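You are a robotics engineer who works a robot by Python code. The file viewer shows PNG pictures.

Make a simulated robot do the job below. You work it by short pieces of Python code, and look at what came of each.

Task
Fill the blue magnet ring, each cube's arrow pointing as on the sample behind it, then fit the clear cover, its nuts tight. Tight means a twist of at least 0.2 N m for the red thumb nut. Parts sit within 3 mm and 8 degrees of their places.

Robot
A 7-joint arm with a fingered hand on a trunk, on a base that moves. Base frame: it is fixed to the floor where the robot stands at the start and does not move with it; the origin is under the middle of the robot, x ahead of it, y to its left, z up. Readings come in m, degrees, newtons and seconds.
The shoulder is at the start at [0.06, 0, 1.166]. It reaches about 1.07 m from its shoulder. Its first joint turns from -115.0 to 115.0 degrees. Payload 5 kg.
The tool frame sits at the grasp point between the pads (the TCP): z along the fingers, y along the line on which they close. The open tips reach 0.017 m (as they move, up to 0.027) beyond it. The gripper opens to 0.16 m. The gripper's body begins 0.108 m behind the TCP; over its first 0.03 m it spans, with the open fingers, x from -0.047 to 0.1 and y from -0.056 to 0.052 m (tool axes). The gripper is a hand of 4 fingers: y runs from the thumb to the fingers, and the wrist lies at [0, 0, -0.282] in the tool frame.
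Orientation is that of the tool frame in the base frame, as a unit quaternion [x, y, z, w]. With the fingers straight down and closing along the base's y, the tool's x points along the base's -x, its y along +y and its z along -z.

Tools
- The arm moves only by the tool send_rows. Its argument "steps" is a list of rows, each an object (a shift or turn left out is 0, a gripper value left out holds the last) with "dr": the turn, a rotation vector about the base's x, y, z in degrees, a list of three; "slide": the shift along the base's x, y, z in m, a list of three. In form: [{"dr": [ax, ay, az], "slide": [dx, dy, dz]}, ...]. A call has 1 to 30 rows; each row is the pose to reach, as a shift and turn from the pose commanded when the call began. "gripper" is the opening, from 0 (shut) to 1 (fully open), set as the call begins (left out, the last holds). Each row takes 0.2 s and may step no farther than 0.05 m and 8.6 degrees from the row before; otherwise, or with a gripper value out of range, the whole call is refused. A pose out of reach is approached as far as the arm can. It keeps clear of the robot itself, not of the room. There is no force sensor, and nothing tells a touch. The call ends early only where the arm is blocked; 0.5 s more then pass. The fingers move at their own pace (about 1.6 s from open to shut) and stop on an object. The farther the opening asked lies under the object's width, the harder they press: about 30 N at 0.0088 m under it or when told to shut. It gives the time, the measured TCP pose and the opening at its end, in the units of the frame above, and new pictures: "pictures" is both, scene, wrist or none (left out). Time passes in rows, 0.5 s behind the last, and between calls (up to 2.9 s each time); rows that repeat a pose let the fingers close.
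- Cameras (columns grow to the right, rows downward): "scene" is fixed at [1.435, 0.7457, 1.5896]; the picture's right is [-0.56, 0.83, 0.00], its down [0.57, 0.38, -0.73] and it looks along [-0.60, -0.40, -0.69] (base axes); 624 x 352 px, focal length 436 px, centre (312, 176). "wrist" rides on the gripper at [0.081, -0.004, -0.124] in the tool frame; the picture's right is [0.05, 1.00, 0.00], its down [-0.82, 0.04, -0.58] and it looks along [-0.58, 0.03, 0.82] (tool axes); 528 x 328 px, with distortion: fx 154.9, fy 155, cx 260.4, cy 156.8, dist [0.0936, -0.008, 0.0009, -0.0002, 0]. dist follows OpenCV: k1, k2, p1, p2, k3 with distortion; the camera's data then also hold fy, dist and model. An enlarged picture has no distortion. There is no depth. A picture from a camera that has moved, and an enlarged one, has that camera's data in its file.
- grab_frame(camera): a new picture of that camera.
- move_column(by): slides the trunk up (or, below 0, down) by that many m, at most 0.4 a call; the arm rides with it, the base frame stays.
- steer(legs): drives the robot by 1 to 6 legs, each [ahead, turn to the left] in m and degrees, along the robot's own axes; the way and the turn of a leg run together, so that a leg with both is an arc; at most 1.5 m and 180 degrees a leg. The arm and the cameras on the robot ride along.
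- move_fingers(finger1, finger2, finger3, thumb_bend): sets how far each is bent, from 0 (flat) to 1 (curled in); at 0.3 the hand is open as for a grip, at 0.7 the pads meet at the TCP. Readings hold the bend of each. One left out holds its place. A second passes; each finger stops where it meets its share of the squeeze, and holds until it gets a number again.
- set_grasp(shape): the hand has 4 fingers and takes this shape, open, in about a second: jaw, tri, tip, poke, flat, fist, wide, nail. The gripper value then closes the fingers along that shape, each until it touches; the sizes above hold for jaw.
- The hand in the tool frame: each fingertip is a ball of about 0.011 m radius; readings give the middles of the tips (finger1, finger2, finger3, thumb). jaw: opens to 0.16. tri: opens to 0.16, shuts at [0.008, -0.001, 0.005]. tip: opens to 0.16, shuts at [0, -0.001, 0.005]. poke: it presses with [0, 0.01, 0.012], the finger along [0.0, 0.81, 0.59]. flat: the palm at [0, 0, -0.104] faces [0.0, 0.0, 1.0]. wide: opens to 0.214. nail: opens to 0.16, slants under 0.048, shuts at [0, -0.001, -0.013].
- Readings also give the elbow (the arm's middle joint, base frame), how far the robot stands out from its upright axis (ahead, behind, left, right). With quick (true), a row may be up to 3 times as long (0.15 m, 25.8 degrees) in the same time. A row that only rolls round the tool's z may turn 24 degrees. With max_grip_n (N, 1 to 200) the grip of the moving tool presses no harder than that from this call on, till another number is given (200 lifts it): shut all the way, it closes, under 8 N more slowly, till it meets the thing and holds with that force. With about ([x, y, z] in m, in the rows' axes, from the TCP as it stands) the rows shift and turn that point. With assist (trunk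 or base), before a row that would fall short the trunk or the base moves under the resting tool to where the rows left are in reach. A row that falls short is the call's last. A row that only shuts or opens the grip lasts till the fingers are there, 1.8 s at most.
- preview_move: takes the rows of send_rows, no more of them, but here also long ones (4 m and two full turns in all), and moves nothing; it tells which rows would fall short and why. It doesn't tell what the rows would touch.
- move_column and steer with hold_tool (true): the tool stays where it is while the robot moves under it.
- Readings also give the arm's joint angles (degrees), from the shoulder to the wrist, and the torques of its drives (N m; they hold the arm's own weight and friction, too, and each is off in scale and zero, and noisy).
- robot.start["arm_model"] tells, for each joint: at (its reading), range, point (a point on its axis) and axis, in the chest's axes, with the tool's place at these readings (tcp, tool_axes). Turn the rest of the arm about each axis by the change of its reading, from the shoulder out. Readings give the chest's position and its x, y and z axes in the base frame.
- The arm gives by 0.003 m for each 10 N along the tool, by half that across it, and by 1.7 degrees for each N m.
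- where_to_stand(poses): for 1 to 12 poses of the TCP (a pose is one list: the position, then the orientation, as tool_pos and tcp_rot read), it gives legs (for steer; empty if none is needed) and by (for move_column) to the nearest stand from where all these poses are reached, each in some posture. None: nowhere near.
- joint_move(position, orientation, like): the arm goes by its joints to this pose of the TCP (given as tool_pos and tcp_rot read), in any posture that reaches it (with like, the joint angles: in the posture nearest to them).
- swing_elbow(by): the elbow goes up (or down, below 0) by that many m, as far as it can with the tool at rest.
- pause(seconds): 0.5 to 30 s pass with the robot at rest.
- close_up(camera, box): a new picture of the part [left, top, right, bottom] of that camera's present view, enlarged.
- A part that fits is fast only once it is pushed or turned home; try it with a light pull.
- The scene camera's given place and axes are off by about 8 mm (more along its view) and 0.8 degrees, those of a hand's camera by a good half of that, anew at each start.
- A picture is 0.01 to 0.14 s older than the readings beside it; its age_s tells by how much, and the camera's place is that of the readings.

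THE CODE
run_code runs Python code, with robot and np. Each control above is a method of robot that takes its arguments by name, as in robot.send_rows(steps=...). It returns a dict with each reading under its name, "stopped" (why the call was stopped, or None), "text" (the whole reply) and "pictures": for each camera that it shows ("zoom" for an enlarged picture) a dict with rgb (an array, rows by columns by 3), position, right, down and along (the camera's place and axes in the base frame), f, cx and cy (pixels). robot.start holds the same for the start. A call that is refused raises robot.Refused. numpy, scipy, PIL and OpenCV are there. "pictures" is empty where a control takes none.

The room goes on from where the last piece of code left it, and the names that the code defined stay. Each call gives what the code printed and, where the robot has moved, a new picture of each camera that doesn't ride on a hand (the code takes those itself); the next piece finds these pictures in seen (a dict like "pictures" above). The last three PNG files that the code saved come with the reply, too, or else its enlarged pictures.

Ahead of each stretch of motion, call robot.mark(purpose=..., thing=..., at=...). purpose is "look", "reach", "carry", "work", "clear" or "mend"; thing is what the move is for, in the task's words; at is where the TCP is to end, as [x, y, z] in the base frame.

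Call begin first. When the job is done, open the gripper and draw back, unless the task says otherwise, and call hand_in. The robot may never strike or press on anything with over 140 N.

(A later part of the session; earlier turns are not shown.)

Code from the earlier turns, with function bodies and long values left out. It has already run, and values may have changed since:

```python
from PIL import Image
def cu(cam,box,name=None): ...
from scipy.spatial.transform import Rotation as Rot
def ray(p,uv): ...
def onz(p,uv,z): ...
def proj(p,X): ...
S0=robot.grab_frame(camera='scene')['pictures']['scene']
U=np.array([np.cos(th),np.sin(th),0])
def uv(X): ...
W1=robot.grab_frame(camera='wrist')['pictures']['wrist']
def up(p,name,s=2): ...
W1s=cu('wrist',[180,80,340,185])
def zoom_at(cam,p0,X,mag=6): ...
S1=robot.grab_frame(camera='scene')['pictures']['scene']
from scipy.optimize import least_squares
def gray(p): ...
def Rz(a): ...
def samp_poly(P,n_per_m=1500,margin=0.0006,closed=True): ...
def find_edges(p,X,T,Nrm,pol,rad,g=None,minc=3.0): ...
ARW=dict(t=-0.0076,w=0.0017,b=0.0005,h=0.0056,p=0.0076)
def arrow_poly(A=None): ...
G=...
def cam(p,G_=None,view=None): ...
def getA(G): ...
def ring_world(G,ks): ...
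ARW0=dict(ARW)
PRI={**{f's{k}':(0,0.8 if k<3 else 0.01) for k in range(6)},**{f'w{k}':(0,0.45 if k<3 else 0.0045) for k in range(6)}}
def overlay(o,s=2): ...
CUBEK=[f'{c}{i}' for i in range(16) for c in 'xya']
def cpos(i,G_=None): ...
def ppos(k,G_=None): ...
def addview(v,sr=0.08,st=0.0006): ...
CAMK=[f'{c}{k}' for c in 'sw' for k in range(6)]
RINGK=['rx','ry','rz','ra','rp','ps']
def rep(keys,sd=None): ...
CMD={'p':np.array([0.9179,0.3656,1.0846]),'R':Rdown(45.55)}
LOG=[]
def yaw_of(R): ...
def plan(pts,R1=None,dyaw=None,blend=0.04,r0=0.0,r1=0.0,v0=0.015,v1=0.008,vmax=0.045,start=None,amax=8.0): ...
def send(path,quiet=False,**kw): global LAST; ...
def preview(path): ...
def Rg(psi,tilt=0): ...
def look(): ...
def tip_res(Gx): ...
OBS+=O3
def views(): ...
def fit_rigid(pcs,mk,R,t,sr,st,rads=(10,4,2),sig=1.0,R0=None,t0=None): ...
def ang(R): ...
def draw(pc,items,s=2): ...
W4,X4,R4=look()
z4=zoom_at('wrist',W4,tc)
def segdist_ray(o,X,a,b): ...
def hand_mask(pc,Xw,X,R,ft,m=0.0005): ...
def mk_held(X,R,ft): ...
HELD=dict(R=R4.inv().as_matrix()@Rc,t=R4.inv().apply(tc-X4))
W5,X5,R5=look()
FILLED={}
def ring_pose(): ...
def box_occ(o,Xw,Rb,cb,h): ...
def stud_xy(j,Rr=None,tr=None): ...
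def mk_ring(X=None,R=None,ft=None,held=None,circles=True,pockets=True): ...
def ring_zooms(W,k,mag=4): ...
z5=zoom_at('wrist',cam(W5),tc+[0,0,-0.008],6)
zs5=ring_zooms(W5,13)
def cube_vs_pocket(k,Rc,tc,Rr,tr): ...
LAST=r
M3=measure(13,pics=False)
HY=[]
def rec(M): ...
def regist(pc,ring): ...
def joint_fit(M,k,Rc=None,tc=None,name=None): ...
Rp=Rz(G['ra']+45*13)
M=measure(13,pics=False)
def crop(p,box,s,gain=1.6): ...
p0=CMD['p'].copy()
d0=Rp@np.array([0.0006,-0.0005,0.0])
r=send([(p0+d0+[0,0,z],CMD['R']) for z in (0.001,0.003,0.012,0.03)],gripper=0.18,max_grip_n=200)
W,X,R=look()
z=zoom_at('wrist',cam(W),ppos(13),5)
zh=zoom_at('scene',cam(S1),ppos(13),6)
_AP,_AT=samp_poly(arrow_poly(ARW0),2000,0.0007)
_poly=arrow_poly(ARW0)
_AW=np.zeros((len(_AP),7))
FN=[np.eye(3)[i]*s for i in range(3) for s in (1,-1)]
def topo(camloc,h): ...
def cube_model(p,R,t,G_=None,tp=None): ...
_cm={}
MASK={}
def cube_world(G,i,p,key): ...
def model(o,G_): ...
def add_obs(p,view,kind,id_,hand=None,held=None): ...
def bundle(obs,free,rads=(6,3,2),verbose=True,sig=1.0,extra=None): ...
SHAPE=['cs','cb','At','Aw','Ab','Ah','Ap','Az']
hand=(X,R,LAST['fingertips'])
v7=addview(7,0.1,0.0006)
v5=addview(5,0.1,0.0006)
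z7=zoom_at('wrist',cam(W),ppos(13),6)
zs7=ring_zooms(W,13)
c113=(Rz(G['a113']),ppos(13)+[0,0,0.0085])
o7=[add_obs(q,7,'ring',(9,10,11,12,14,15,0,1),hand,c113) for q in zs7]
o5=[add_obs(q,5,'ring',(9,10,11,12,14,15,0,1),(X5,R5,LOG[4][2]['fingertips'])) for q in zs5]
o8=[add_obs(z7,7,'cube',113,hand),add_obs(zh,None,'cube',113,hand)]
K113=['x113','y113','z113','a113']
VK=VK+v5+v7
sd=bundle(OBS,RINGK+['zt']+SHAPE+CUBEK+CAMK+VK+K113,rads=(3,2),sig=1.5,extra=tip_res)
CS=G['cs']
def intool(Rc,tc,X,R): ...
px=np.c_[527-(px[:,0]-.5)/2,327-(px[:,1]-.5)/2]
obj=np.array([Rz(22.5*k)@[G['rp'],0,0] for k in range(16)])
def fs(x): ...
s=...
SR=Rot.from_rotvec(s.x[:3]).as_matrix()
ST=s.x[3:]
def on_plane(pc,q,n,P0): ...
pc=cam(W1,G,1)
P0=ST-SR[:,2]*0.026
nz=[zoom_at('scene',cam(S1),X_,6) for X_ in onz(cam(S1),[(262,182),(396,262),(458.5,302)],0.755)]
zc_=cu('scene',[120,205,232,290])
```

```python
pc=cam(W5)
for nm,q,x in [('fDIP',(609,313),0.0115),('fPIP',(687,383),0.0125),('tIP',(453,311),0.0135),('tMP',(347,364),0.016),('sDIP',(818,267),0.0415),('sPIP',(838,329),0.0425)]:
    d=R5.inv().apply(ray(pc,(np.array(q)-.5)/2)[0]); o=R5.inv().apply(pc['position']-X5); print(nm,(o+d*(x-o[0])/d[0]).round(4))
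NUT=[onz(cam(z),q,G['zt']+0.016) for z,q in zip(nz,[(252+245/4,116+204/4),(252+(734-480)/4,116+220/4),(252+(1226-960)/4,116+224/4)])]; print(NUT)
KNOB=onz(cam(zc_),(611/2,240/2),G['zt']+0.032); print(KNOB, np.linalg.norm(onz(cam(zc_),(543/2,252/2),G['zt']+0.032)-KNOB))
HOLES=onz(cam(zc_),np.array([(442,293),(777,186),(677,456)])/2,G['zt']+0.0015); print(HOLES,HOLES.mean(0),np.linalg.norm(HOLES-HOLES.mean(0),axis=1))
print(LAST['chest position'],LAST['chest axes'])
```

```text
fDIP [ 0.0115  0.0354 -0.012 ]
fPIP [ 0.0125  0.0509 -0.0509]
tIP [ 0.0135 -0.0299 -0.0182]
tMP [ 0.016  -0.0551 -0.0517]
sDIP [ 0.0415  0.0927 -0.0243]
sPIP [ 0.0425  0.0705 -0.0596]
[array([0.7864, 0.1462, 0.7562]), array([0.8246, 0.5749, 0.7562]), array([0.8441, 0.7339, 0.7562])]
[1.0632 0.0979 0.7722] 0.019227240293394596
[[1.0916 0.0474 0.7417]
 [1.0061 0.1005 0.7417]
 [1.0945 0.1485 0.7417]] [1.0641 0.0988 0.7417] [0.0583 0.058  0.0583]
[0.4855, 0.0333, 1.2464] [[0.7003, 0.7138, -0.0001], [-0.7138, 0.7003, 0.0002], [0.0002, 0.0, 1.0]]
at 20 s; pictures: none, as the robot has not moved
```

```python
SH=np.array([0.4855,0.0333,0])+0.06*np.array([0.7003,0.7138,0])
def hand_spheres(w,sag=False):
    yf=w/2+0.0105; yt=w/2+0.0115; dl=(w-0.014)/4; A=np.array; S=[]
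    def cap(a,b,ra,rb,n=4):
        for t in np.linspace(0,1,n): S.append(np.r_[A(a)*(1-t)+A(b)*t,ra*(1-t)+rb*t])
    cap((0,yf,0.0055),(0,yf+0.018,-0.012),0.011,0.011); cap((-0.005,yf+0.002,0.017),(0.005,yf+0.002,0.017),0.002,0.002,2); cap((-0.005,yf+0.018,-0.012),(0.005,yf+0.018,-0.012),0.012,0.012,2)
    cap((0,yf+0.018,-0.012),(0,0.051+dl,-0.051),0.012,0.016); cap((0,0.051+dl,-0.051),(0,0.035,-0.10),0.016,0.016)
    cap((0,-yt,0.0035),(0,-yt-0.012,-0.018),0.0126,0.013); cap((-0.005,-yt-0.007,0.017),(0.005,-yt-0.007,0.017),0.002,0.002,2); cap((-0.005,-yt-0.012,-0.018),(0.005,-yt-0.012,-0.018),0.014,0.014,2)
    cap((0,-yt-0.012,-0.018),(0,-0.055-dl,-0.052),0.014,0.02); cap((0,-0.055-dl,-0.052),(0,-0.03,-0.11),0.02,0.02)
    for x in (-0.03,0.03):
        tip=(x,0.107,0.0) if sag else (x,0.119,-0.010); dip=(x,0.093,-0.024) if sag else (x,0.100,-0.030)
        cap(tip,dip,0.012,0.013); cap(dip,(x,0.073,-0.062),0.013,0.016); cap((x,0.073,-0.062),(x,0.035,-0.10),0.016,0.016)
    cap((0,0,-0.16),(0,0,-0.30),0.066,0.06); cap((0.08,0,-0.128),(0.03,0,-0.14),0.024,0.03); cap((-0.045,0,-0.115),(-0.045,0,-0.14),0.016,0.016,2)
    return np.array(S)
def sd_box(P,R,c,h):
    q=np.abs((P-c)@R)-h; return np.linalg.norm(np.maximum(q,0),axis=1)+np.minimum(q.max(1),0)
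def sd_cyl(P,R,c,r,hh):
    L=(P-c)@R; q=np.c_[np.hypot(L[:,0],L[:,1])-r,np.abs(L[:,2])-hh]; return np.linalg.norm(np.maximum(q,0),axis=1)+np.minimum(q.max(1),0)
I3=np.eye(3)
def sd_static(P):
    d={'plate':sd_box(P,SR,ST+SR@[0.022,0.002,-0.030],np.array([0.156,0.137,0.005])),
       'sring':sd_cyl(P,SR,ST+SR@[0,0,-0.011],0.121,0.016),'snuts':sd_cyl(P,SR,ST+SR@[0,0,0.012],0.073,0.012),'sknob':sd_cyl(P,SR,ST+SR@[0,0,0.018],0.02,0.018),
       'sbase':sd_box(P,Rz(38.3),np.array([0.989,0.439,0.748]),np.array([0.122,0.135,0.012])),
       'slegs':sd_box(P,Rz(38.3),ST*[1,1,0]+Rz(38.3)@[0.085,0,0]+[0,0,0.80],np.array([0.05,0.105,0.06]))}
    for j in range(3):
        s=stud_xy(j); d[f'stud{j}']=np.minimum(sd_cyl(P,I3,s+[0,0,0.009],0.003,0.018),sd_cyl(P,I3,s+[0,0,0.002],0.005,0.0105))
    for j,n in enumerate(NUT):
        if n is not None: d[f'nut{j}']=sd_cyl(P,I3,n-[0,0,0.008],0.014,0.009)
    if KNOB is not None: d['knob']=sd_cyl(P,I3,KNOB-[0,0,0.016],0.02,0.018)
    return d
def sd_loose(P,i): return sd_box(P,Rz(G[f'a{i}']),cpos(i)-[0,0,0.009],0.009)
def sd_seat(P,k): return sd_box(P,Rz(G['ra']+45*k),ppos(k)+[0,0,0.0012],np.array([0.0093,0.0093,0.009]))
def sd_ring(P): return sd_cyl(P,I3,ring_pose()[1]-[0,0,0.008],0.12,0.008)
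def world_sph(S,p,R): return p+R.apply(S[:,:3]),S[:,3]
ROLL=-1.0; TOPZ=0.0048
def grasp_pose(C,psi,tilt=0):
    R=Rg(psi,tilt); return C-R.apply([0,-0.0002,TOPZ])+([0,0,0]),R
def low_sign(R,k):
    """pocket-frame corner that is held low: on the thumb's side, and on the far side from the camera"""
    Rp=Rz(G['ra']+45*k); v=Rp.T@R.apply([-1,-1,0]); return np.sign(v[:2])
for zc in (1.246,1.33):
    S_=SH+[0,0,zc]
    print(zc,'cubes',{i:round(np.linalg.norm(cpos(i)+[0,0,0.287]-S_),3) for i in range(1,16)})
    print('   pockets',{k:(round(np.linalg.norm(ppos(k)+[0,0,0.302]-S_),3),round(np.linalg.norm(ppos(k)+[0,0,0.342]-S_),3)) for k in range(16)})
So=hand_spheres(0.030); Sr=hand_spheres(0.026)
PICK={}; PLACE={}
for i in range(1,16):
    for n in range(4):
        psi=G[f'a{i}']+90*n; P,r_=world_sph(So,*grasp_pose(cpos(i),psi)); st=min([(v-r_).min() for v in sd_static(P).values()]+[(sd_ring(P)-r_).min()])
        PICK[i,n]=(st,{j:(sd_loose(P,j)-r_).min() for j in range(1,16) if j!=i})
    print(i,round(G[f'a{i}']%360),[(round(PICK[i,n][0]*1000),{j:round(d*1000,1) for j,d in PICK[i,n][1].items() if d<0.005}) for n in range(4)])
for k in range(16):
    if k==13: continue
    for n in range(4):
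        psi=G['ra']+45*k+90*n; R=Rg(psi)*Rot.from_euler('x',-3,degrees=True); p=ppos(k)+[0,0,CS-0.002]-R.apply([0,0,TOPZ])
        P,r_=world_sph(Sr,p,R); st=min([(v-r_).min() for v in sd_static(P).values()])
        PLACE[k,n]=(st,{j:(sd_seat(P,j)-r_).min() for j in range(16) if j!=k})
    print('k',k,[(round((G['ra']+45*k+90*n+270)%360-270),round(PLACE[k,n][0]*1000),{j:round(d*1000,1) for j,d in PLACE[k,n][1].items() if d<0.004}) for n in range(4)])
```

```text
1.246 cubes {1: np.float64(0.705), 2: np.float64(0.574), 3: np.float64(0.543), 4: np.float64(0.56), 5: np.float64(0.624), 6: np.float64(0.657), 7: np.float64(0.67), 8: np.float64(0.712), 9: np.float64(0.74), 10: np.float64(0.679), 11: np.float64(0.717), 12: np.float64(0.767), 13: np.float64(0.692), 14: np.float64(0.749), 15: np.float64(0.85)}
   pockets {0: (np.float64(0.42), np.float64(0.404)), 1: (np.float64(0.421), np.float64(0.405)), 2: (np.float64(0.413), np.float64(0.396)), 3: (np.float64(0.396), np.float64(0.378)), 4: (np.float64(0.371), np.float64(0.352)), 5: (np.float64(0.342), np.float64(0.321)), 6: (np.float64(0.312), np.float64(0.289)), 7: (np.float64(0.285), np.float64(0.261)), 8: (np.float64(0.269), np.float64(0.243)), 9: (np.float64(0.267), np.float64(0.241)), 10: (np.float64(0.28), np.float64(0.255)), 11: (np.float64(0.304), np.float64(0.281)), 12: (np.float64(0.333), np.float64(0.313)), 13: (np.float64(0.363), np.float64(0.344)), 14: (np.float64(0.39), np.float64(0.372)), 15: (np.float64(0.409), np.float64(0.392))}
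1.33 cubes {1: np.float64(0.733), 2: np.float64(0.608), 3: np.float64(0.579), 4: np.float64(0.595), 5: np.float64(0.656), 6: np.float64(0.687), 7: np.float64(0.7), 8: np.float64(0.741), 9: np.float64(0.767), 10: np.float64(0.708), 11: np.float64(0.745), 12: np.float64(0.793), 13: np.float64(0.721), 14: np.float64(0.776), 15: np.float64(0.873)}
   pockets {0: (np.float64(0.464), np.float64(0.441)), 1: (np.float64(0.465), np.float64(0.443)), 2: (np.float64(0.457), np.float64(0.435)), 3: (np.float64(0.442), np.float64(0.418)), 4: (np.float64(0.42), np.float64(0.395)), 5: (np.float64(0.394), np.float64(0.368)), 6: (np.float64(0.368), np.float64(0.34)), 7: (np.float64(0.347), np.float64(0.316)), 8: (np.float64(0.333), np.float64(0.302)), 9: (np.float64(0.332), np.float64(0.3)), 10: (np.float64(0.342), np.float64(0.311)), 11: (np.float64(0.362), np.float64(0.333)), 12: (np.float64(0.387), np.float64(0.36)), 13: (np.float64(0.413), np.float64(0.388)), 14: (np.float64(0.436), np.float64(0.413)), 15: (np.float64(0.454), np.float64(0.431))}
1 244 [(67, {}), (42, {}), (10, {}), (35, {})]
2 235 [(127, {}), (227, {}), (193, {}), (191, {})]
3 139 [(7, {}), (-15, {4: np.float64(-1.5)}), (17, {}), (18, {4: np.float64(-1.9)})]
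4 101 [(29, {}), (16, {3: np.float64(3.8)}), (19, {}), (64, {3: np.float64(3.7)})]
5 218 [(7, {}), (29, {6: np.float64(0.2)}), (66, {8: np.float64(4.9)}), (87, {6: np.float64(0.7)})]
6 20 [(47, {9: np.float64(4.9)}), (54, {5: np.float64(-0.7)}), (6, {}), (6, {5: np.float64(-0.2)})]
7 85 [(133, {}), (148, {}), (68, {}), (164, {})]
8 222 [(76, {5: np.float64(4.9)}), (80, {7: np.float64(0.7), 9: np.float64(-7.1)}), (126, {}), (128, {7: np.float64(0.5), 9: np.float64(-9.2)})]
9 132 [(109, {8: np.float64(-7.2)}), (39, {6: np.float64(4.9)}), (78, {8: np.float64(-9.3)}), (95, {})]
10 160 [(97, {}), (27, {}), (74, {}), (83, {})]
11 187 [(15, {}), (15, {}), (55, {}), (19, {})]
12 149 [(38, {6: np.float64(4.9), 11: np.float64(-0.8)}), (4, {}), (37, {11: np.float64(-0.2)}), (5, {})]
13 38 [(20, {11: np.float64(4.9)}), (0, {}), (3, {}), (26, {})]
14 316 [(29, {}), (12, {}), (16, {}), (-6, {})]
15 122 [(110, {9: np.float64(4.9)}), (7, {}), (108, {}), (66, {})]
k 0 [(36, 46, {1: np.float64(-2.8), 15: np.float64(-5.9)}), (-234, 33, {}), (-144, 46, {1: np.float64(-5.9), 15: np.float64(-2.8)}), (-54, -17, {})]
k 1 [(81, 15, {0: np.float64(-1.6), 2: np.float64(-2.8)}), (-189, 7, {}), (-99, -1, {0: np.float64(1.3), 2: np.float64(-5.9)}), (-9, 27, {})]
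k 2 [(-234, 1, {3: np.float64(1.3)}), (-144, 1, {1: np.float64(1.3)}), (-54, -1, {3: np.float64(-1.6)}), (36, 21, {1: np.float64(-1.6)})]
k 3 [(-189, 6, {}), (-99, 16, {2: np.float64(-2.8), 4: np.float64(-1.6)}), (-9, 3, {}), (81, 14, {2: np.float64(-5.9), 4: np.float64(1.3)})]
k 4 [(-144, 11, {}), (-54, 27, {3: np.float64(-2.8), 5: np.float64(-5.9)}), (36, 10, {}), (-234, 25, {3: np.float64(-5.9), 5: np.float64(-2.8)})]
k 5 [(-99, 21, {}), (-9, 40, {4: np.float64(1.3), 6: np.float64(-5.9)}), (81, 20, {}), (-189, 25, {4: np.float64(-1.6), 6: np.float64(-2.8)})]
k 6 [(-54, 12, {5: np.float64(1.3)}), (36, 12, {7: np.float64(-1.6)}), (-234, 34, {5: np.float64(-1.6)}), (-144, 14, {7: np.float64(1.3)})]
k 7 [(-9, 33, {6: np.float64(-2.8), 8: np.float64(-1.6)}), (81, -3, {}), (-189, 35, {6: np.float64(-5.9), 8: np.float64(1.3)}), (-99, -3, {})]
k 8 [(36, 27, {7: np.float64(-2.8), 9: np.float64(-5.9)}), (-234, -11, {}), (-144, 27, {7: np.float64(-5.9), 9: np.float64(-2.8)}), (-54, -9, {})]
k 9 [(81, 35, {8: np.float64(1.3), 10: np.float64(-5.9)}), (-189, -3, {}), (-99, 27, {8: np.float64(-1.6), 10: np.float64(-2.8)}), (-9, -3, {})]
k 10 [(-234, 34, {11: np.float64(-1.6)}), (-144, 12, {9: np.float64(-1.6)}), (-54, 12, {11: np.float64(1.3)}), (36, 14, {9: np.float64(1.3)})]
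k 11 [(-189, 20, {}), (-99, 36, {10: np.float64(-5.9), 12: np.float64(1.3)}), (-9, 21, {}), (81, 25, {10: np.float64(-2.8), 12: np.float64(-1.6)})]
k 12 [(-144, 10, {}), (-54, 27, {11: np.float64(-5.9), 13: np.float64(-2.8)}), (36, 11, {}), (-234, 25, {11: np.float64(-2.8), 13: np.float64(-5.9)})]
k 14 [(-54, -1, {13: np.float64(-1.6)}), (36, 1, {15: np.float64(1.3)}), (-234, 1, {13: np.float64(1.3)}), (-144, 21, {15: np.float64(-1.6)})]
k 15 [(-9, 6, {0: np.float64(1.3), 14: np.float64(-5.9)}), (81, 7, {}), (-189, 15, {0: np.float64(-1.6), 14: np.float64(-2.8)}), (-99, 0, {})]
at 20 s; pictures: none, as the robot has not moved
```

```python
def az(X): return np.degrees(np.arctan2(X[1]-SH[1],X[0]-SH[0]))
PH1={0,1,2,3,4,12,14,15}; FAR={15,12,14,9,11,8,1}
def options(i,k,rem,filled):
    out=[]
    dl=(G['ra']+45*k-G[f'a{i}']+180)%360-180
    for n in range(4):
        st,oth=PICK[i,n]
        if i==15 and n%2==0: continue
        if st<0.006 and i!=15: continue
        if any(oth[j]<0.003 for j in rem if j!=i): continue
        st2,o2=PLACE[k,n]
        if st2<0.005 or any(o2[j]<(0.001 if k in(7,9) else 0.003) for j in filled): continue
        for m in (-720,-360,0):
            ps=G[f'a{i}']%360+90*n+m
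            if not -250<ps-az(cpos(i))<42: continue
            for d_ in (dl,dl-360*np.sign(dl)):
                if -240<ps+d_-az(ppos(k))<58 and abs(d_)<200: out.append((n,ps,ps+d_,min(st,0.02),min(st2,0.02)))
    return out
def possible(filled):
    return all(any(PLACE[k,n][0]>=0.005 and all(PLACE[k,n][1][j]>=(0.001 if k in(7,9) else 0.003) for j in filled) and any(-240<G['ra']+45*k+90*n+m-az(ppos(k))<58 for m in range(-1440,1,360)) for n in range(4)) for k in range(16) if k not in filled)
def search(rem,filled,psi,pos,width=1500):
    beam=[(0,frozenset(rem),frozenset(filled),psi,pos,[])]; cache={}; pc_={}
    for step in range(len(rem)):
        nx={}
        for c,rem_,fl,ps0,p0,hist in beam:
            left=PH1-fl
            for k in (left or set(range(16))-fl):
                f2=fl|{k}
                if f2 not in pc_: pc_[f2]=possible(f2)
                if not pc_[f2]: continue
                for i in rem_:
                    if len(FAR&rem_-{i})>len(left-{k}): continue
                    if i==15 and k in (15,1): continue
                    key=(i,k,rem_,fl)
                    if key not in cache: cache[key]=options(i,k,rem_,fl)
                    for n,a,b,s1,s2 in cache[key]:
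                        t1=max(np.linalg.norm(CP[i]-p0)/0.045,abs(a-ps0)/8)+abs(a-ps0)/30; t2=max(np.linalg.norm(CP[i]-PP_[k])/0.045,abs(b-a)/8)+abs(b-a)/30
                        c2=c+t1+t2+(0.04-s1-s2)*100+(3 if step==0 and i==15 else 0); kk=(rem_-{i},f2,k,round(b))
                        if kk not in nx or nx[kk][0]>c2: nx[kk]=(c2,rem_-{i},f2,b,PP_[k],hist+[(i,k,round(a,1),round(b,1),round(s1*1000),round(s2*1000))])
        beam=sorted(nx.values(),key=lambda b:b[0]+sum(np.linalg.norm(CP[i]-PP_[0])/0.045*2 for i in b[1]))[:width]
    return beam
CP={i:cpos(i) for i in range(16)}; PP_={k:ppos(k) for k in range(16)}
import time; t_=time.time()
B=search(range(1,16),{13},yaw_of(CMD['R']),CMD['p'],width=400); print(time.time()-t_)
for b in B[:2]: print(round(b[0]),b[5])
```

```text
3.198732614517212
at 20 s; pictures: none, as the robot has not moved
```

```python
print(possible(frozenset({13})))
for k in range(16):
    if k==13: continue
    print(k,round(az(ppos(k))),[(round((G['ra']+45*k+90*n+270)%360-270),round(PLACE[k,n][0]*1000,1),any(-240<G['ra']+45*k+90*n+m-az(ppos(k))<58 for m in range(-1440,1,360))) for n in range(4)])
```

```text
True
0 47 [(36, np.float64(45.8), True), (-234, np.float64(32.7), False), (-144, np.float64(45.8), True), (-54, np.float64(-16.8), True)]
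1 53 [(81, np.float64(15.3), True), (-189, np.float64(7.5), False), (-99, np.float64(-1.5), True), (-9, np.float64(26.6), True)]
2 58 [(-234, np.float64(0.5), False), (-144, np.float64(1.0), True), (-54, np.float64(-1.2), True), (36, np.float64(21.4), True)]
3 63 [(-189, np.float64(5.6), False), (-99, np.float64(16.2), True), (-9, np.float64(3.1), True), (81, np.float64(14.5), True)]
4 67 [(-144, np.float64(11.0), True), (-54, np.float64(27.3), True), (36, np.float64(9.6), True), (-234, np.float64(24.9), False)]
5 70 [(-99, np.float64(20.6), True), (-9, np.float64(40.0), True), (81, np.float64(20.1), True), (-189, np.float64(25.0), False)]
6 70 [(-54, np.float64(12.4), True), (36, np.float64(12.2), True), (-234, np.float64(34.3), True), (-144, np.float64(13.6), True)]
7 66 [(-9, np.float64(33.3), True), (81, np.float64(-3.3), True), (-189, np.float64(34.6), False), (-99, np.float64(-2.8), True)]
8 57 [(36, np.float64(26.9), True), (-234, np.float64(-10.6), False), (-144, np.float64(26.9), True), (-54, np.float64(-8.7), True)]
9 46 [(81, np.float64(34.6), True), (-189, np.float64(-3.3), True), (-99, np.float64(27.2), True), (-9, np.float64(-2.8), True)]
10 37 [(-234, np.float64(34.3), False), (-144, np.float64(12.2), True), (-54, np.float64(12.4), True), (36, np.float64(13.6), True)]
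11 32 [(-189, np.float64(20.1), True), (-99, np.float64(36.2), True), (-9, np.float64(20.6), True), (81, np.float64(25.0), True)]
12 31 [(-144, np.float64(9.6), True), (-54, np.float64(27.3), True), (36, np.float64(11.0), True), (-234, np.float64(24.9), False)]
14 37 [(-54, np.float64(-1.2), True), (36, np.float64(1.0), True), (-234, np.float64(0.5), False), (-144, np.float64(21.4), True)]
15 41 [(-9, np.float64(6.1), True), (81, np.float64(7.5), True), (-189, np.float64(15.3), True), (-99, np.float64(0.5), True)]
at 20 s; pictures: none, as the robot has not moved
```

```python
def options(i,k,rem,filled):
    out=[]
    dl=(G['ra']+45*k-G[f'a{i}']+180)%360-180
    for n in range(4):
        st,oth=PICK[i,n]
        if i==15 and n%2==0: continue
        if st<0.006 and i!=15: continue
        if any(oth[j]<0.003 for j in rem if j!=i): continue
        st2,o2=PLACE[k,n]
        if st2<0.005 or any(o2[j]<(0.001 if k in(7,9) else 0.003) for j in filled): continue
        for m in (-720,-360,0):
            ps=G[f'a{i}']%360+90*n+m
            if not -255<ps-az(cpos(i))<42: continue
            for d_ in (dl,dl-360*np.sign(dl)):
                if (-258 if k==7 else -240)<ps+d_-az(ppos(k))<58 and abs(d_)<200: out.append((n,ps,ps+d_,min(st,0.02),min(st2,0.02)))
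    return out
def possible(filled):
    return all(any(PLACE[k,n][0]>=0.005 and all(PLACE[k,n][1][j]>=(0.001 if k in(7,9) else 0.003) for j in filled) and any((-258 if k==7 else -240)<G['ra']+45*k+90*n+m-az(ppos(k))<58 for m in range(-1440,1,360)) for n in range(4)) for k in range(16) if k not in filled)
t_=time.time()
B=search(range(1,16),{13},yaw_of(CMD['R']),CMD['p'],width=2500); print(time.time()-t_)
for b in B[:3]: print(round(b[0]),[tuple(float(v) if j>1 else int(v) for j,v in enumerate(h)) for h in b[5]])
```

```text
13.21674132347107
325 [(11, 3, -83.1, -98.8, 15.0, 16.0), (8, 12, -138.2, -143.8, 20.0, 10.0), (1, 14, -206.0, -143.8, 20.0, 20.0), (12, 4, -30.6, 36.2, 20.0, 10.0), (15, 2, 31.8, 36.2, 20.0, 20.0), (13, 0, 37.9, 36.2, 20.0, 20.0), (14, 15, 45.5, 81.2, 12.0, 7.0), (9, 1, 41.6, -8.8, 20.0, 20.0), (6, 8, 19.9, 36.2, 20.0, 20.0), (4, 9, 101.0, 81.2, 20.0, 20.0), (10, 10, -19.5, -53.8, 20.0, 12.0), (7, 7, -94.7, -188.8, 20.0, 20.0), (2, 6, -125.1, -53.8, 20.0, 12.0), (3, 11, -41.3, -8.8, 17.0, 20.0), (5, 5, 37.6, 81.2, 20.0, 20.0)]
327 [(11, 3, -83.1, -98.8, 15.0, 16.0), (8, 12, -138.2, -143.8, 20.0, 10.0), (1, 14, -206.0, -143.8, 20.0, 20.0), (12, 4, -30.6, 36.2, 20.0, 10.0), (15, 2, 31.8, 36.2, 20.0, 20.0), (13, 0, 37.9, 36.2, 20.0, 20.0), (14, 15, 45.5, 81.2, 12.0, 7.0), (9, 1, 41.6, -8.8, 20.0, 20.0), (7, 8, -94.7, -143.8, 20.0, 20.0), (6, 7, -160.1, -188.8, 6.0, 20.0), (2, 6, -125.1, -53.8, 20.0, 12.0), (5, 5, 37.6, 81.2, 20.0, 20.0), (4, 9, 101.0, 81.2, 20.0, 20.0), (10, 10, -19.5, -53.8, 20.0, 12.0), (3, 11, -41.3, -8.8, 17.0, 20.0)]
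331 [(11, 3, -83.1, -98.8, 15.0, 16.0), (8, 12, -138.2, -143.8, 20.0, 10.0), (1, 14, -206.0, -143.8, 20.0, 20.0), (12, 4, -30.6, 36.2, 20.0, 10.0), (15, 2, 31.8, 36.2, 20.0, 20.0), (13, 0, 37.9, 36.2, 20.0, 20.0), (14, 15, 45.5, 81.2, 12.0, 7.0), (9, 1, 41.6, -8.8, 20.0, 20.0), (6, 8, 19.9, 36.2, 20.0, 20.0), (4, 9, 101.0, 81.2, 20.0, 20.0), (10, 10, -19.5, -53.8, 20.0, 12.0), (3, 11, -41.3, -8.8, 17.0, 20.0), (7, 7, -94.7, -188.8, 20.0, 20.0), (5, 6, -142.4, -53.8, 7.0, 12.0), (2, 5, -125.1, -98.8, 20.0, 20.0)]
at 20 s; pictures: none, as the robot has not moved
```

```python
SEQ=[(int(h[0]),int(h[1]),float(h[2]),float(h[3])) for h in B[0][5]]
LOOSE=set(range(1,16)); BIAS={'ring':np.array([-0.0004,0.0003,0.0004]),'cube':np.array([-0.0003,0.0002,0.0003])}
PSI={'v':yaw_of(CMD['R'])}
def clearance(path,w,held=False,skip=None,ends=(0.012,0.012),extra=None):
    S=hand_spheres(w)
    if held: S=np.r_[S,[[x,y,0.017,0.006] for x in(-0.004,0.004) for y in(-0.004,0.004)]]
    if extra is not None: S=np.r_[S,extra]
    full=[(CMD['p'],CMD['R'])]+list(path); best=(9,None,None); p0,p1=full[0][0],full[-1][0]
    for n,((pa,Ra),(pb,Rb)) in enumerate(zip(full[:-1],full[1:])):
        for t in (0.25,0.5,0.75,1):
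            p=pa+(pb-pa)*t; R=Rot.from_rotvec((Rb*Ra.inv()).as_rotvec()*t)*Ra
            if np.linalg.norm(p-p0)<ends[0] or np.linalg.norm(p-p1)<ends[1]: continue
            P,r_=world_sph(S,p,R); d=sd_static(P); d['ring']=sd_ring(P); d['table']=P[:,2]-G['zt']
            for j in LOOSE:
                if j!=skip: d[f'c{j}']=sd_loose(P,j)
            for j in FILLED:
                if not(np.linalg.norm((p-ppos(j))[:2])<0.004): d[f'k{j}']=sd_seat(P,j)
            for k_,v in d.items():
                m=(v-r_).min()
                if m<best[0]: best=(round(float(m),4),k_,n)
    return best
def route(P1,R1,dyaw,w,held=False,skip=None,need=0.008,pre=(),v1=0.008,start=None,hs=(0.045,0.06,0.08,0.10,0.13),extra=None):
    st=start or CMD; res=[]
    for h in hs:
        z=max(st['p'][2],P1[2],0.765)+h; z=min(z,0.77+h+0.01) if st['p'][2]<0.81 else z
        a=np.r_[st['p'][:2],max(z,st['p'][2]+0.004)]; b=np.r_[P1[:2],max(z-0.005,P1[2]+0.02)]
        for side in (0,0.04,0.08):
            mid=[] if side==0 else [(a+b)/2-U*side]
            path=list(pre)+plan([a]+mid+[b,P1],R1,dyaw,blend=[0.022]+[0.08]*len(mid)+[0.022],r0=min(0.02,(a[2]-st['p'][2])*0.6),r1=0.02,v1=v1,start=st)
            c=clearance(path,w,held,skip,extra=extra); res.append((c[0],path,c,h,side))
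            if c[0]>=need: print('  route',len(path),c,h,side); return path
    res.sort(key=lambda r:-round(r[0],3)); print('  route (best)',len(res[0][1]),res[0][2:]); assert res[0][0]>0.002
    return res[0][1]
def check(path):
    if len(path)>30:
        idx=np.unique(np.linspace(0,len(path)-1,30).round().astype(int)); path=[path[i] for i in idx]
    t=preview(path).split('\nfingertips')[0]
    if not t.startswith('every row is in reach'): print(t); raise RuntimeError('reach')
def to_cube(i,psi,tilt=0,pre=(),start=None,up_=0.0,**kw):
    a=G[f'a{i}']; psi=a+np.round((psi-a)/90)*90
    P,R=grasp_pose(cpos(i),psi,tilt); P=P-BIAS['cube']+[0,0,up_]
    path=route(P,R,psi-PSI['v'],0.029,skip=i,pre=pre,start=start); check(path)
    robot.mark(purpose='reach',thing='next magnet cube',at=[float(v) for v in P]); r=send(path,**kw); PSI['v']=psi
    return r
def see_cube(i,name=None):
    W,X,R=look(); z=zoom_at('wrist',cam(W),cpos(i)-[0,0,0.008],6); mk=mk_held(X,R,LAST['fingertips'])
    Rc,tc,inf=fit_rigid([cam(z)],mk,Rz(G[f'a{i}']),cpos(i),[0.15,0.15,2],[0.003,0.003,0.002],rads=(22,8,3,2))
    print('  cube',i,'in tool',intool(Rc,tc,X,R),inf['n'],inf['of'],inf['med'],'vs map',inf['x'][2:])
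    if name: Image.fromarray(draw(cam(z),[(mk,Rc,tc)])).save(name)
    return dict(W=W,X=X,R=R,z=z,Rc=Rc,tc=tc,inf=inf,ft=LAST['fingertips'],i=i)
i,k,ps,pp=SEQ[0]
r=to_cube(i,ps); C=see_cube(i,'a.png')
```

```text
route 16 (0.0117, 'sring', 4) 0.045 0.04
t=24.1 n=16 at [0.7687 0.7213 0.7625] yaw -83.1 err mm [ 0.5 -1.3 -0.5] deg [-0.22  0.01 -0.1 ] w=0.0287 q=[-42.8, 82.1, -37.2, 60.3, 32.6, 59.8, 24.2] chest z 1.2458
  true-cmd mm [ 1.22 -1.05 -0.92] deg [-0.1 -0.  -0.1]
  cube 11 in tool (array([ 2.47, -1.79,  4.2 ]), array([-0.01,  0.1 ,  0.07])) 208 208 0.1 vs map [-0.03 -0.36  1.   -0.65]
at 24 s; pictures: scene, a.png
```

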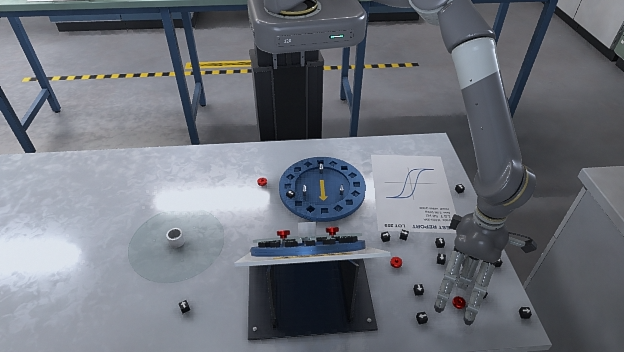

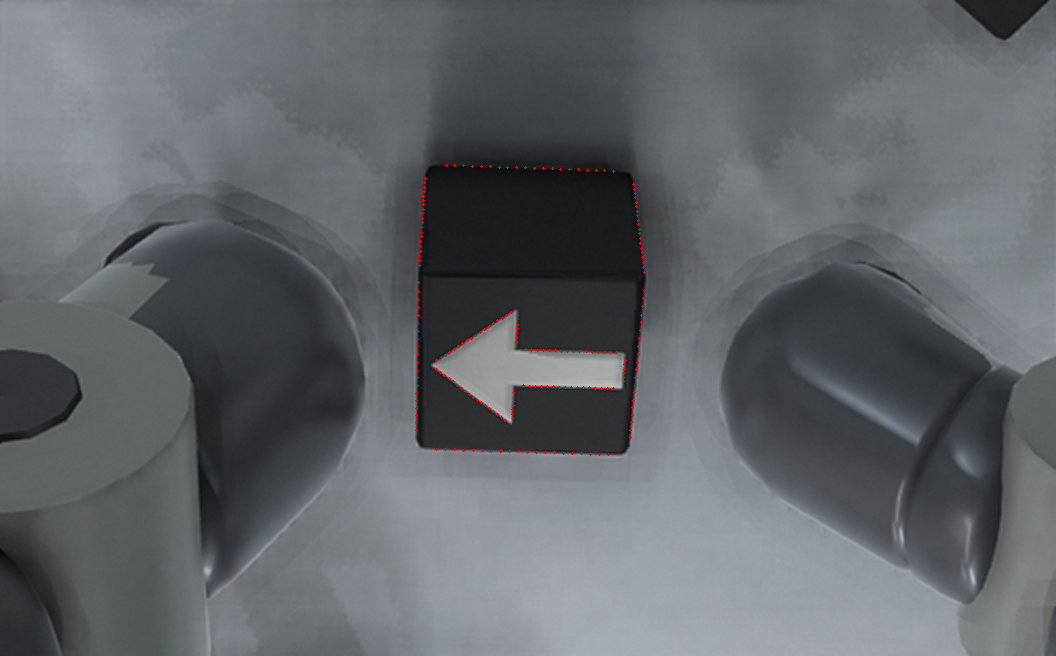

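```python
VIEWS=[]
def pinch(C,g=0.07,name='a.png'):
    i=C['i']; VIEWS.append(C); e=C['X']+(cpos(i)-C['tc'])-CMD['p']; BIAS['cube']=0.6*BIAS['cube']+0.4*e
    r=send([(CMD['p'],CMD['R'])],gripper=g); print('  tips',r['fingertips'])
    W,X,R=look(); tc=X+R.apply(C['R'].inv().apply(C['tc']-C['X'])); z=zoom_at('wrist',cam(W),tc-[0,0,0.008],6); mk=mk_held(X,R,r['fingertips'])
    Rc,tc,inf=fit_rigid([cam(z)],mk,R.as_matrix()@C['R'].inv().as_matrix()@C['Rc'],tc,[2,2,3],[0.003,0.003,0.001],rads=(22,8,3,2))
    print('  held',intool(Rc,tc,X,R),inf['n'],inf['of'],inf['med'],inf['x'])
    if name: Image.fromarray(draw(cam(z),[(mk,Rc,tc)])).save(name)
    HELD.update(R=R.inv().as_matrix()@Rc,t=R.inv().apply(tc-X)); LOOSE.discard(i)
    assert 0.011<r['width']<0.019 and inf['med']<0.3
pinch(C)
```

```text
t=25.4 n=1 at [0.7687 0.7213 0.7625] yaw -83.1 err mm [ 0.3 -1.3 -0.4] deg [-0.06  0.02 -0.1 ] w=0.0154 q=[-42.8, 82.1, -37.2, 60.4, 32.7, 59.7, 24.2] chest z 1.2443
  tips [[0.0295, 0.1113, -0.0054], [-0.0001, 0.0149, 0.005], [-0.0302, 0.1133, -0.0047], [-0.0001, -0.02, 0.003]]
  true-cmd mm [ 1.18 -1.08 -0.86] deg [-0.06 -0.01 -0.08]
  held (array([ 2.45, -1.6 ,  3.56]), array([ 1.5 , -0.17,  0.22])) 131 142 0.15 [-0.09 -1.53  0.15  0.18  0.01  0.64]
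at 25 s; pictures: scene, a.png
```

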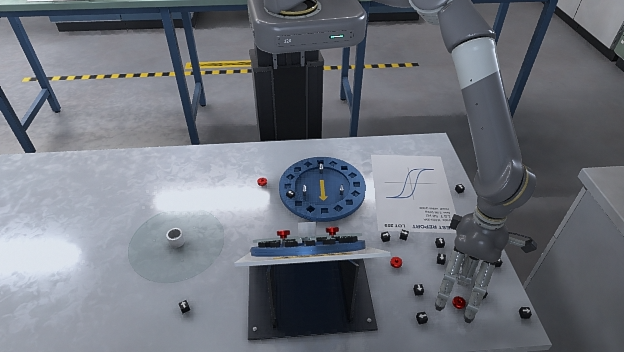

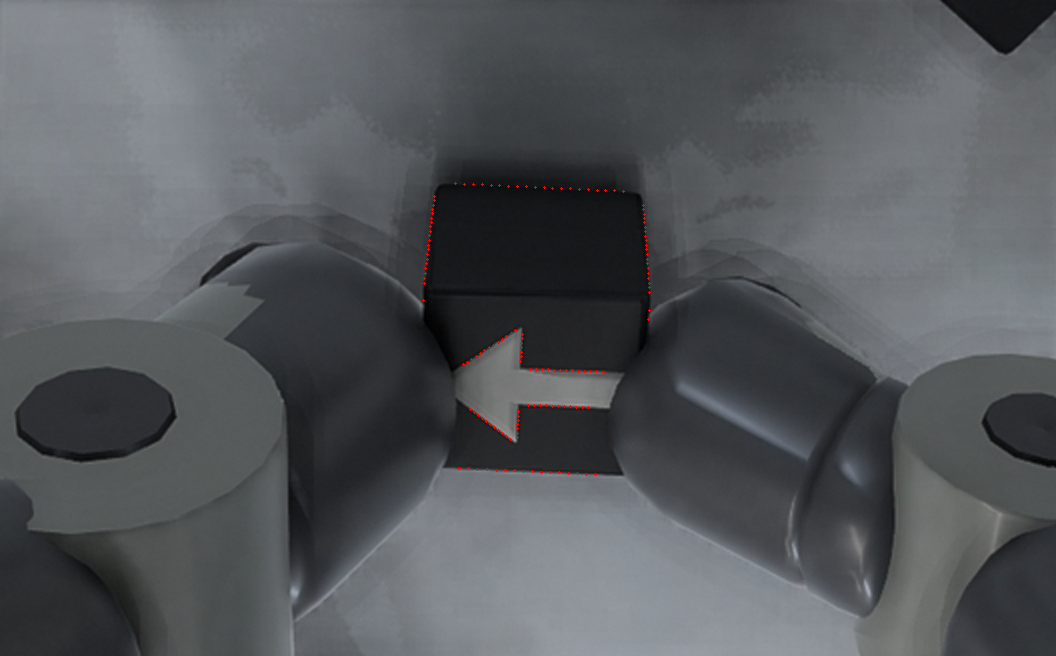

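```python
_hs=hand_spheres
def clearance(path,w,held=False,skip=None,ends=(0.012,0.012),extra=None):
    S=_hs(w,sag=held)
    if held and extra is None: S=np.r_[S,[[x,y,0.017,0.006] for x in(-0.004,0.004) for y in(-0.004,0.004)]]
    if extra is not None: S=np.r_[S,extra]
    full=[(CMD['p'],CMD['R'])]+list(path); best=(9,None,None); p0,p1=full[0][0],full[-1][0]
    for n,((pa,Ra),(pb,Rb)) in enumerate(zip(full[:-1],full[1:])):
        for t in (0.25,0.5,0.75,1):
            p=pa+(pb-pa)*t; R=Rot.from_rotvec((Rb*Ra.inv()).as_rotvec()*t)*Ra
            if np.linalg.norm(p-p0)<ends[0] or np.linalg.norm(p-p1)<ends[1]: continue
            P,r_=world_sph(S,p,R); d=sd_static(P); d['ring']=sd_ring(P); d['table']=P[:,2]-G['zt']
            for j in LOOSE:
                if j!=skip or np.linalg.norm((p-p1)[:2])>0.003: d[f'c{j}']=sd_loose(P,j)
            for j in FILLED:
                if not(np.linalg.norm((p-ppos(j))[:2])<0.005): d[f'k{j}']=sd_seat(P,j)
            for k_,v in d.items():
                m=(v-r_).min()
                if m<best[0]: best=(round(float(m),4),k_,n)
    return best
INS=dict(alpha=3.0,m=0.0012,o=0.0012,z=-0.002)
def cube_target(k,s,xy,z,alpha=None):
    """tool pose for the held cube's bottom middle at (xy, z) in pocket k's frame, corner s low"""
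    alpha=INS['alpha'] if alpha is None else alpha
    Rr,tr=ring_pose(); Rp=Rr@Rz(45*k); tp=ppos(k)
    Rc=Rp@Rot.from_rotvec(np.radians(alpha)*np.array([-s[1],s[0],0])).as_matrix()
    tc=tp+Rp@np.r_[xy,z]+Rc[:,2]*CS; R=Rc@HELD['R'].T
    return tc-R@HELD['t'],Rot.from_matrix(R)
def low_sign(k,tool_dir=(-1,-1,0)): return np.sign((HELD['R'].T@np.array(tool_dir,float))[:2])
def end_clear(k,s,w=0.027):
    P,R=cube_target(k,s,s*0.0005,INS['z']); out={}
    for ww,sag in ((0.015,True),(w,False)):
        Q,r_=world_sph(_hs(ww,sag),P,R); d=sd_static(Q); d['ring']=sd_ring(Q); d.update({f'k{j}':sd_seat(Q,j) for j in FILLED})
        for k_,v in d.items(): out[k_]=min(out.get(k_,9),(v-r_).min())
    return {k_:round(float(v)*1000,1) for k_,v in out.items() if v<0.008}
def carry(k,pp,tool_dir=(-1,-1,0)):
    s=low_sign(k,tool_dir); P,R=cube_target(k,s,-s*INS['m'],0.005); P=P-BIAS['ring']
    y=yaw_of(R); pp=y+np.round((pp-y)/360)*360; print('  end clearance',end_clear(k,s),'tool z',R.apply([0,0,1]))
    path=route(P,R,pp-PSI['v'],0.015,held=True); check(path)
    robot.mark(purpose='carry',thing='magnet cube to its pocket in the blue ring',at=[float(v) for v in P]); send(path); PSI['v']=pp
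    return s
def measure(k,name='a.png',low=False):
    W,X,R=look(); ft=LAST['fingertips']; Rc=R.as_matrix()@HELD['R']; tc=X+R.apply(HELD['t'])
    z=zoom_at('wrist',cam(W),tc+[0,0,-0.008],6)
    def mkh(pc,Rc,tc):
        P,T,N,pol,kind=cube_model(pc,Rc,tc); ok=hand_mask(pc,P@Rc.T+tc,X,R,ft)&(kind<(3 if low else 4))
        if low: ok&=P[:,2]>-0.012
        return P[ok],T[ok],N[ok],pol[ok]
    Rc,tc,inf=fit_rigid([cam(z)],mkh,Rc,tc,[3 if low else 1.5]*3,[0.001,0.001,0.0002 if low else 0.0005],rads=(10,4,2))
    zs=ring_zooms(W,k); mk=mk_ring(X,R,ft,(Rc,tc))
    Rr,tr,inf2=fit_rigid([cam(q) for q in zs+[z]],mk,*ring_pose(),[0.12,0.12,0.15],[0.001]*3,rads=(10,4,2),sig=2)
    e,a=cube_vs_pocket(k,Rc,tc,Rr,tr)
    print('  cube',inf['n'],inf['of'],inf['med'],inf['x'],'| ring',inf2['n'],inf2['of'],inf2['med'],inf2['x'],inf2['sd'][2:]); print('  bottom vs pocket mm',e,'deg',a)
    if name: Image.fromarray(draw(cam(z),[(mk,Rr,tr),(mkh,Rc,tc)])).save(name)
    if not low: HELD['R']=R.inv().as_matrix()@Rc; HELD['t']=R.inv().apply(tc-X)
    M=dict(X=X,R=R,ring=(Rr,tr),cube=(Rc,tc),e=e,a=a,z=z,zs=zs,W=W,ci=inf,ri=inf2); rec(M); M['err']=HY[-1][3]
    return M
s=carry(k,pp); print(s); M=measure(k); print(LAST['fingertips'])
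```

```text
end clearance {'ring': -1.3} tool z [ 0.0515  0.048  -0.9975]
  route 13 (0.0145, 'table', 0) 0.045 0
t=28.4 n=13 at [0.6869 0.3835 0.7817] yaw -99.1 err mm [ 3.2 -2.   1.6] deg [-0.13  0.22  0.26] w=0.0148 q=[-45.2, 56.0, -25.9, 134.6, 112.7, 25.6, -42.1] chest z 1.2446
[1. 1.]
  true-cmd mm [ 1.59 -1.13  1.8 ] deg [-0.13  0.23  0.22]
  cube 135 150 0.15 [-0.19  0.68 -0.02  0.04  0.24 -0.36] | ring 388 419 0.18 [ 0.03  0.04 -0.02 -1.1   0.74  0.75] [0.06 0.09 0.1  0.15]
  bottom vs pocket mm [-4.28  0.39  5.22] deg [-2.53  2.18  0.21]
  track err [ 2.65 -1.86  1.   -0.15  0.2   0.23]
[[0.0298, 0.0934, 0.0056], [0.0003, 0.0159, 0.0057], [-0.0294, 0.0957, 0.0047], [0.0001, -0.0202, 0.0043]]
at 28 s; pictures: scene, a.png
```

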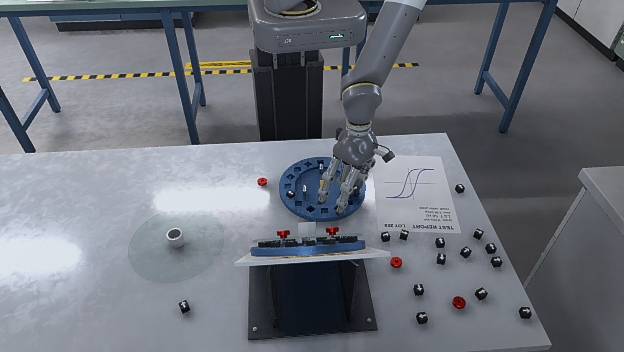

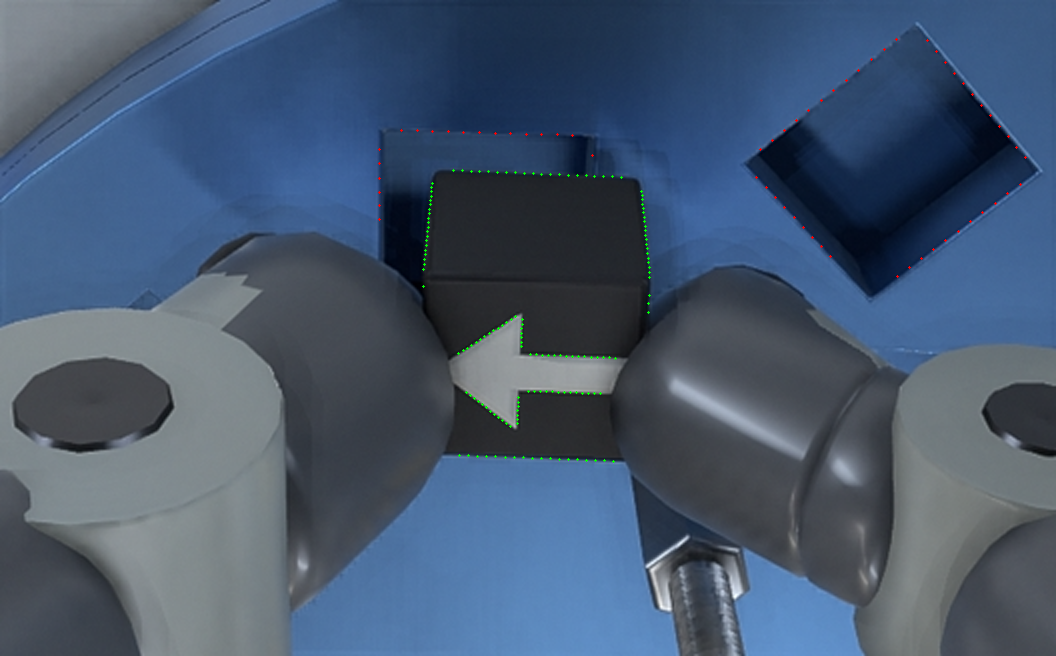

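```python
def insert(k,s,M,wt=0.6,m=None,o=None,z=None):
    m=INS['m'] if m is None else m; o=INS['o'] if o is None else o; z=INS['z'] if z is None else z
    b=BIAS['ring']*(1-wt)+wt*M['err'][:3]/1000; path=[]
    for xy,h in ((-m,0.0022),(-m,z*0.4),((o-m)/2,z*0.8),(o,z)):
        P,R=cube_target(k,s,s*xy,h); path.append((P-b,R))
    robot.mark(purpose='carry',thing='magnet cube into its pocket',at=[float(v) for v in path[-1][0]])
    send(path); return measure(k,low=True)
M=insert(k,s,M,m=0.0015,o=0.0015,z=-0.0015); print(LAST['fingertips'])
Rc,tc,Xt,Rt=joint_fit(M,k,name='b.png')
```

```text
t=29.5 n=4 at [0.6819 0.3823 0.7752] yaw -99.1 err mm [ 1.6 -0.2  1.1] deg [-0.24 -0.4  -0.12] w=0.0154 q=[-48.2, 57.8, -26.7, 134.7, 116.7, 26.7, -43.3] chest z 1.2446
  true-cmd mm [ 1.1  -0.92  1.01] deg [-0.19 -0.16 -0.1 ]
  cube 113 117 0.2 [ 1.59 -1.44  0.01  0.34 -0.13  0.03] | ring 399 410 0.17 [ 0.02  0.05  0.04 -1.04 -0.36 -0.18] [0.05 0.08 0.1  0.14]
  bottom vs pocket mm [ 0.01  0.52 -1.06] deg [-4.61  4.41 -0.13]
  track err [ 2.18 -0.54  1.13 -0.21 -0.2  -0.14]
[[0.0298, 0.0934, 0.0056], [0.0003, 0.0159, 0.0057], [-0.0294, 0.0957, 0.0047], [0.0005, -0.0201, 0.0028]]
  joint {'n': 167, 'of': 188, 'med': 0.19, 'sd': array([0.4 , 0.35, 0.36, 0.03, 0.09, 0.14]), 'x': array([ 1.81, -0.8 , -0.15,  0.34,  0.14,  0.46])} (array([ 0.25,  0.22, -0.64]), array([-4.73,  3.76, -0.31])) in tool [ 2.8864 -1.2654  3.5042] [1.3851 1.436  0.0174]
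at 29 s; pictures: scene, a.png, b.png
```

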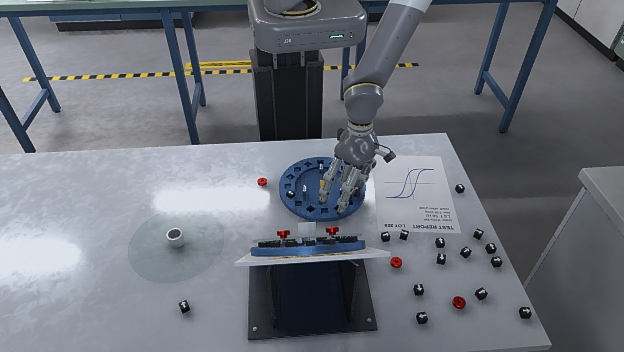

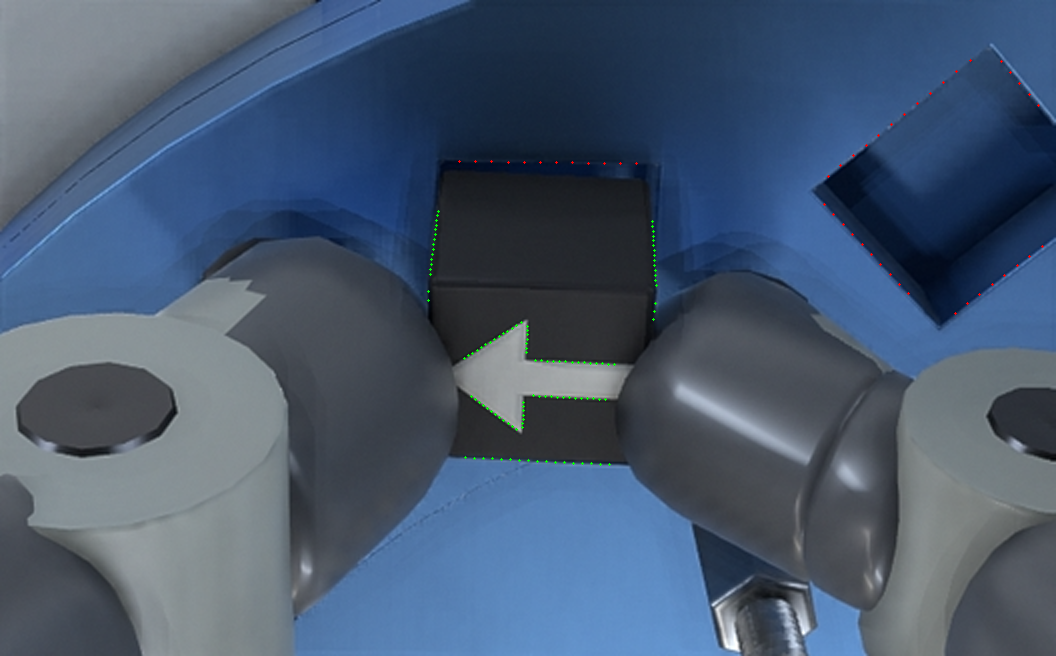

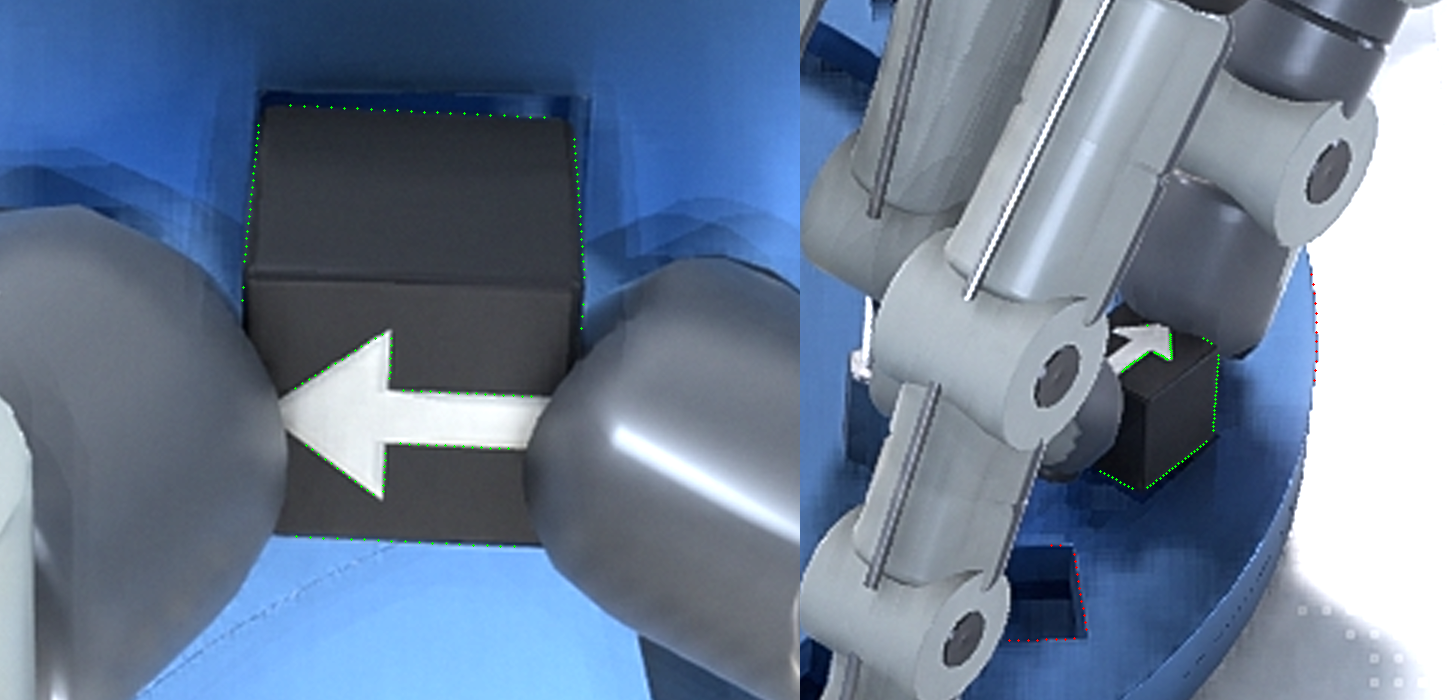

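```python
def check_seat(k,name='a.png'):
    W,X,R=look(); ft=LAST['fingertips']; FILLED[k]=0
    zs=ring_zooms(W,k); Rr,tr,inf2=fit_rigid([cam(q) for q in zs],mk_ring(X,R,ft),*ring_pose(),[0.12,0.12,0.15],[0.001]*3,rads=(10,4,2),sig=2)
    z=zoom_at('wrist',cam(W),ppos(k)+[0,0,0.008],6); pw=regist(cam(z),(Rr,tr)); ps=cam(zoom_at('scene',cam(S1),ppos(k),6))
    def mk(pc,Rc,tc):
        P,T,N,pol,kind=cube_model(pc,Rc,tc); ok=hand_mask(pc,P@Rc.T+tc,X,R,ft,0.002)&(kind<2); return P[ok],T[ok],N[ok],pol[ok]
    Rc,tc,inf=fit_rigid([pw,ps],mk,Rz(G['ra']+45*k),ppos(k)+[0,0,0.0102],[2]*3,[0.0006,0.0006,0.003],rads=(10,4,2))
    e,a=cube_vs_pocket(k,Rc,tc,*ring_pose()); print('  seated',k,e,a,inf['n'],inf['of'],inf['med'])
    if name: Image.fromarray(np.hstack([draw(pw,[(mk,Rc,tc)],1),draw(ps,[(mk,Rc,tc),(mk_ring(X,R,ft),*ring_pose())],1)[12:340]])).save(name)
    return e[2]<-7 and inf['med']<0.3 and inf['n']>0.8*inf['of']
def release(k,s,M,g=0.18,back=0.0009,rise=0.03):
    p0=CMD['p'].copy(); d0=-Rz(G['ra']+45*k)@np.r_[s*back,0]
    robot.mark(purpose='clear',thing='magnet cube in its pocket',at=[float(v) for v in p0+[0,0,rise]])
    send([(p0+d0+[0,0,z],CMD['R']) for z in (0.0006,0.003,0.013,rise)],gripper=g)
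    return check_seat(k)
print(release(k,s,M))
```

```text
t=30.7 n=4 at [0.6829 0.383  0.8052] yaw -99.1 err mm [-1.   0.5  1.1] deg [-0.22 -0.08 -0.11] w=0.0285 q=[-46.8, 51.8, -26.2, 136.9, 112.0, 22.7, -39.1] chest z 1.2445
  true-cmd mm [-0.5   1.51  0.76] deg [-0.15 -0.1  -0.06]
  seated 3 [-0.56 -1.18 -6.11] [-0.21  1.36  0.16] 70 256 0.21
False
at 31 s; pictures: scene, a.png
```

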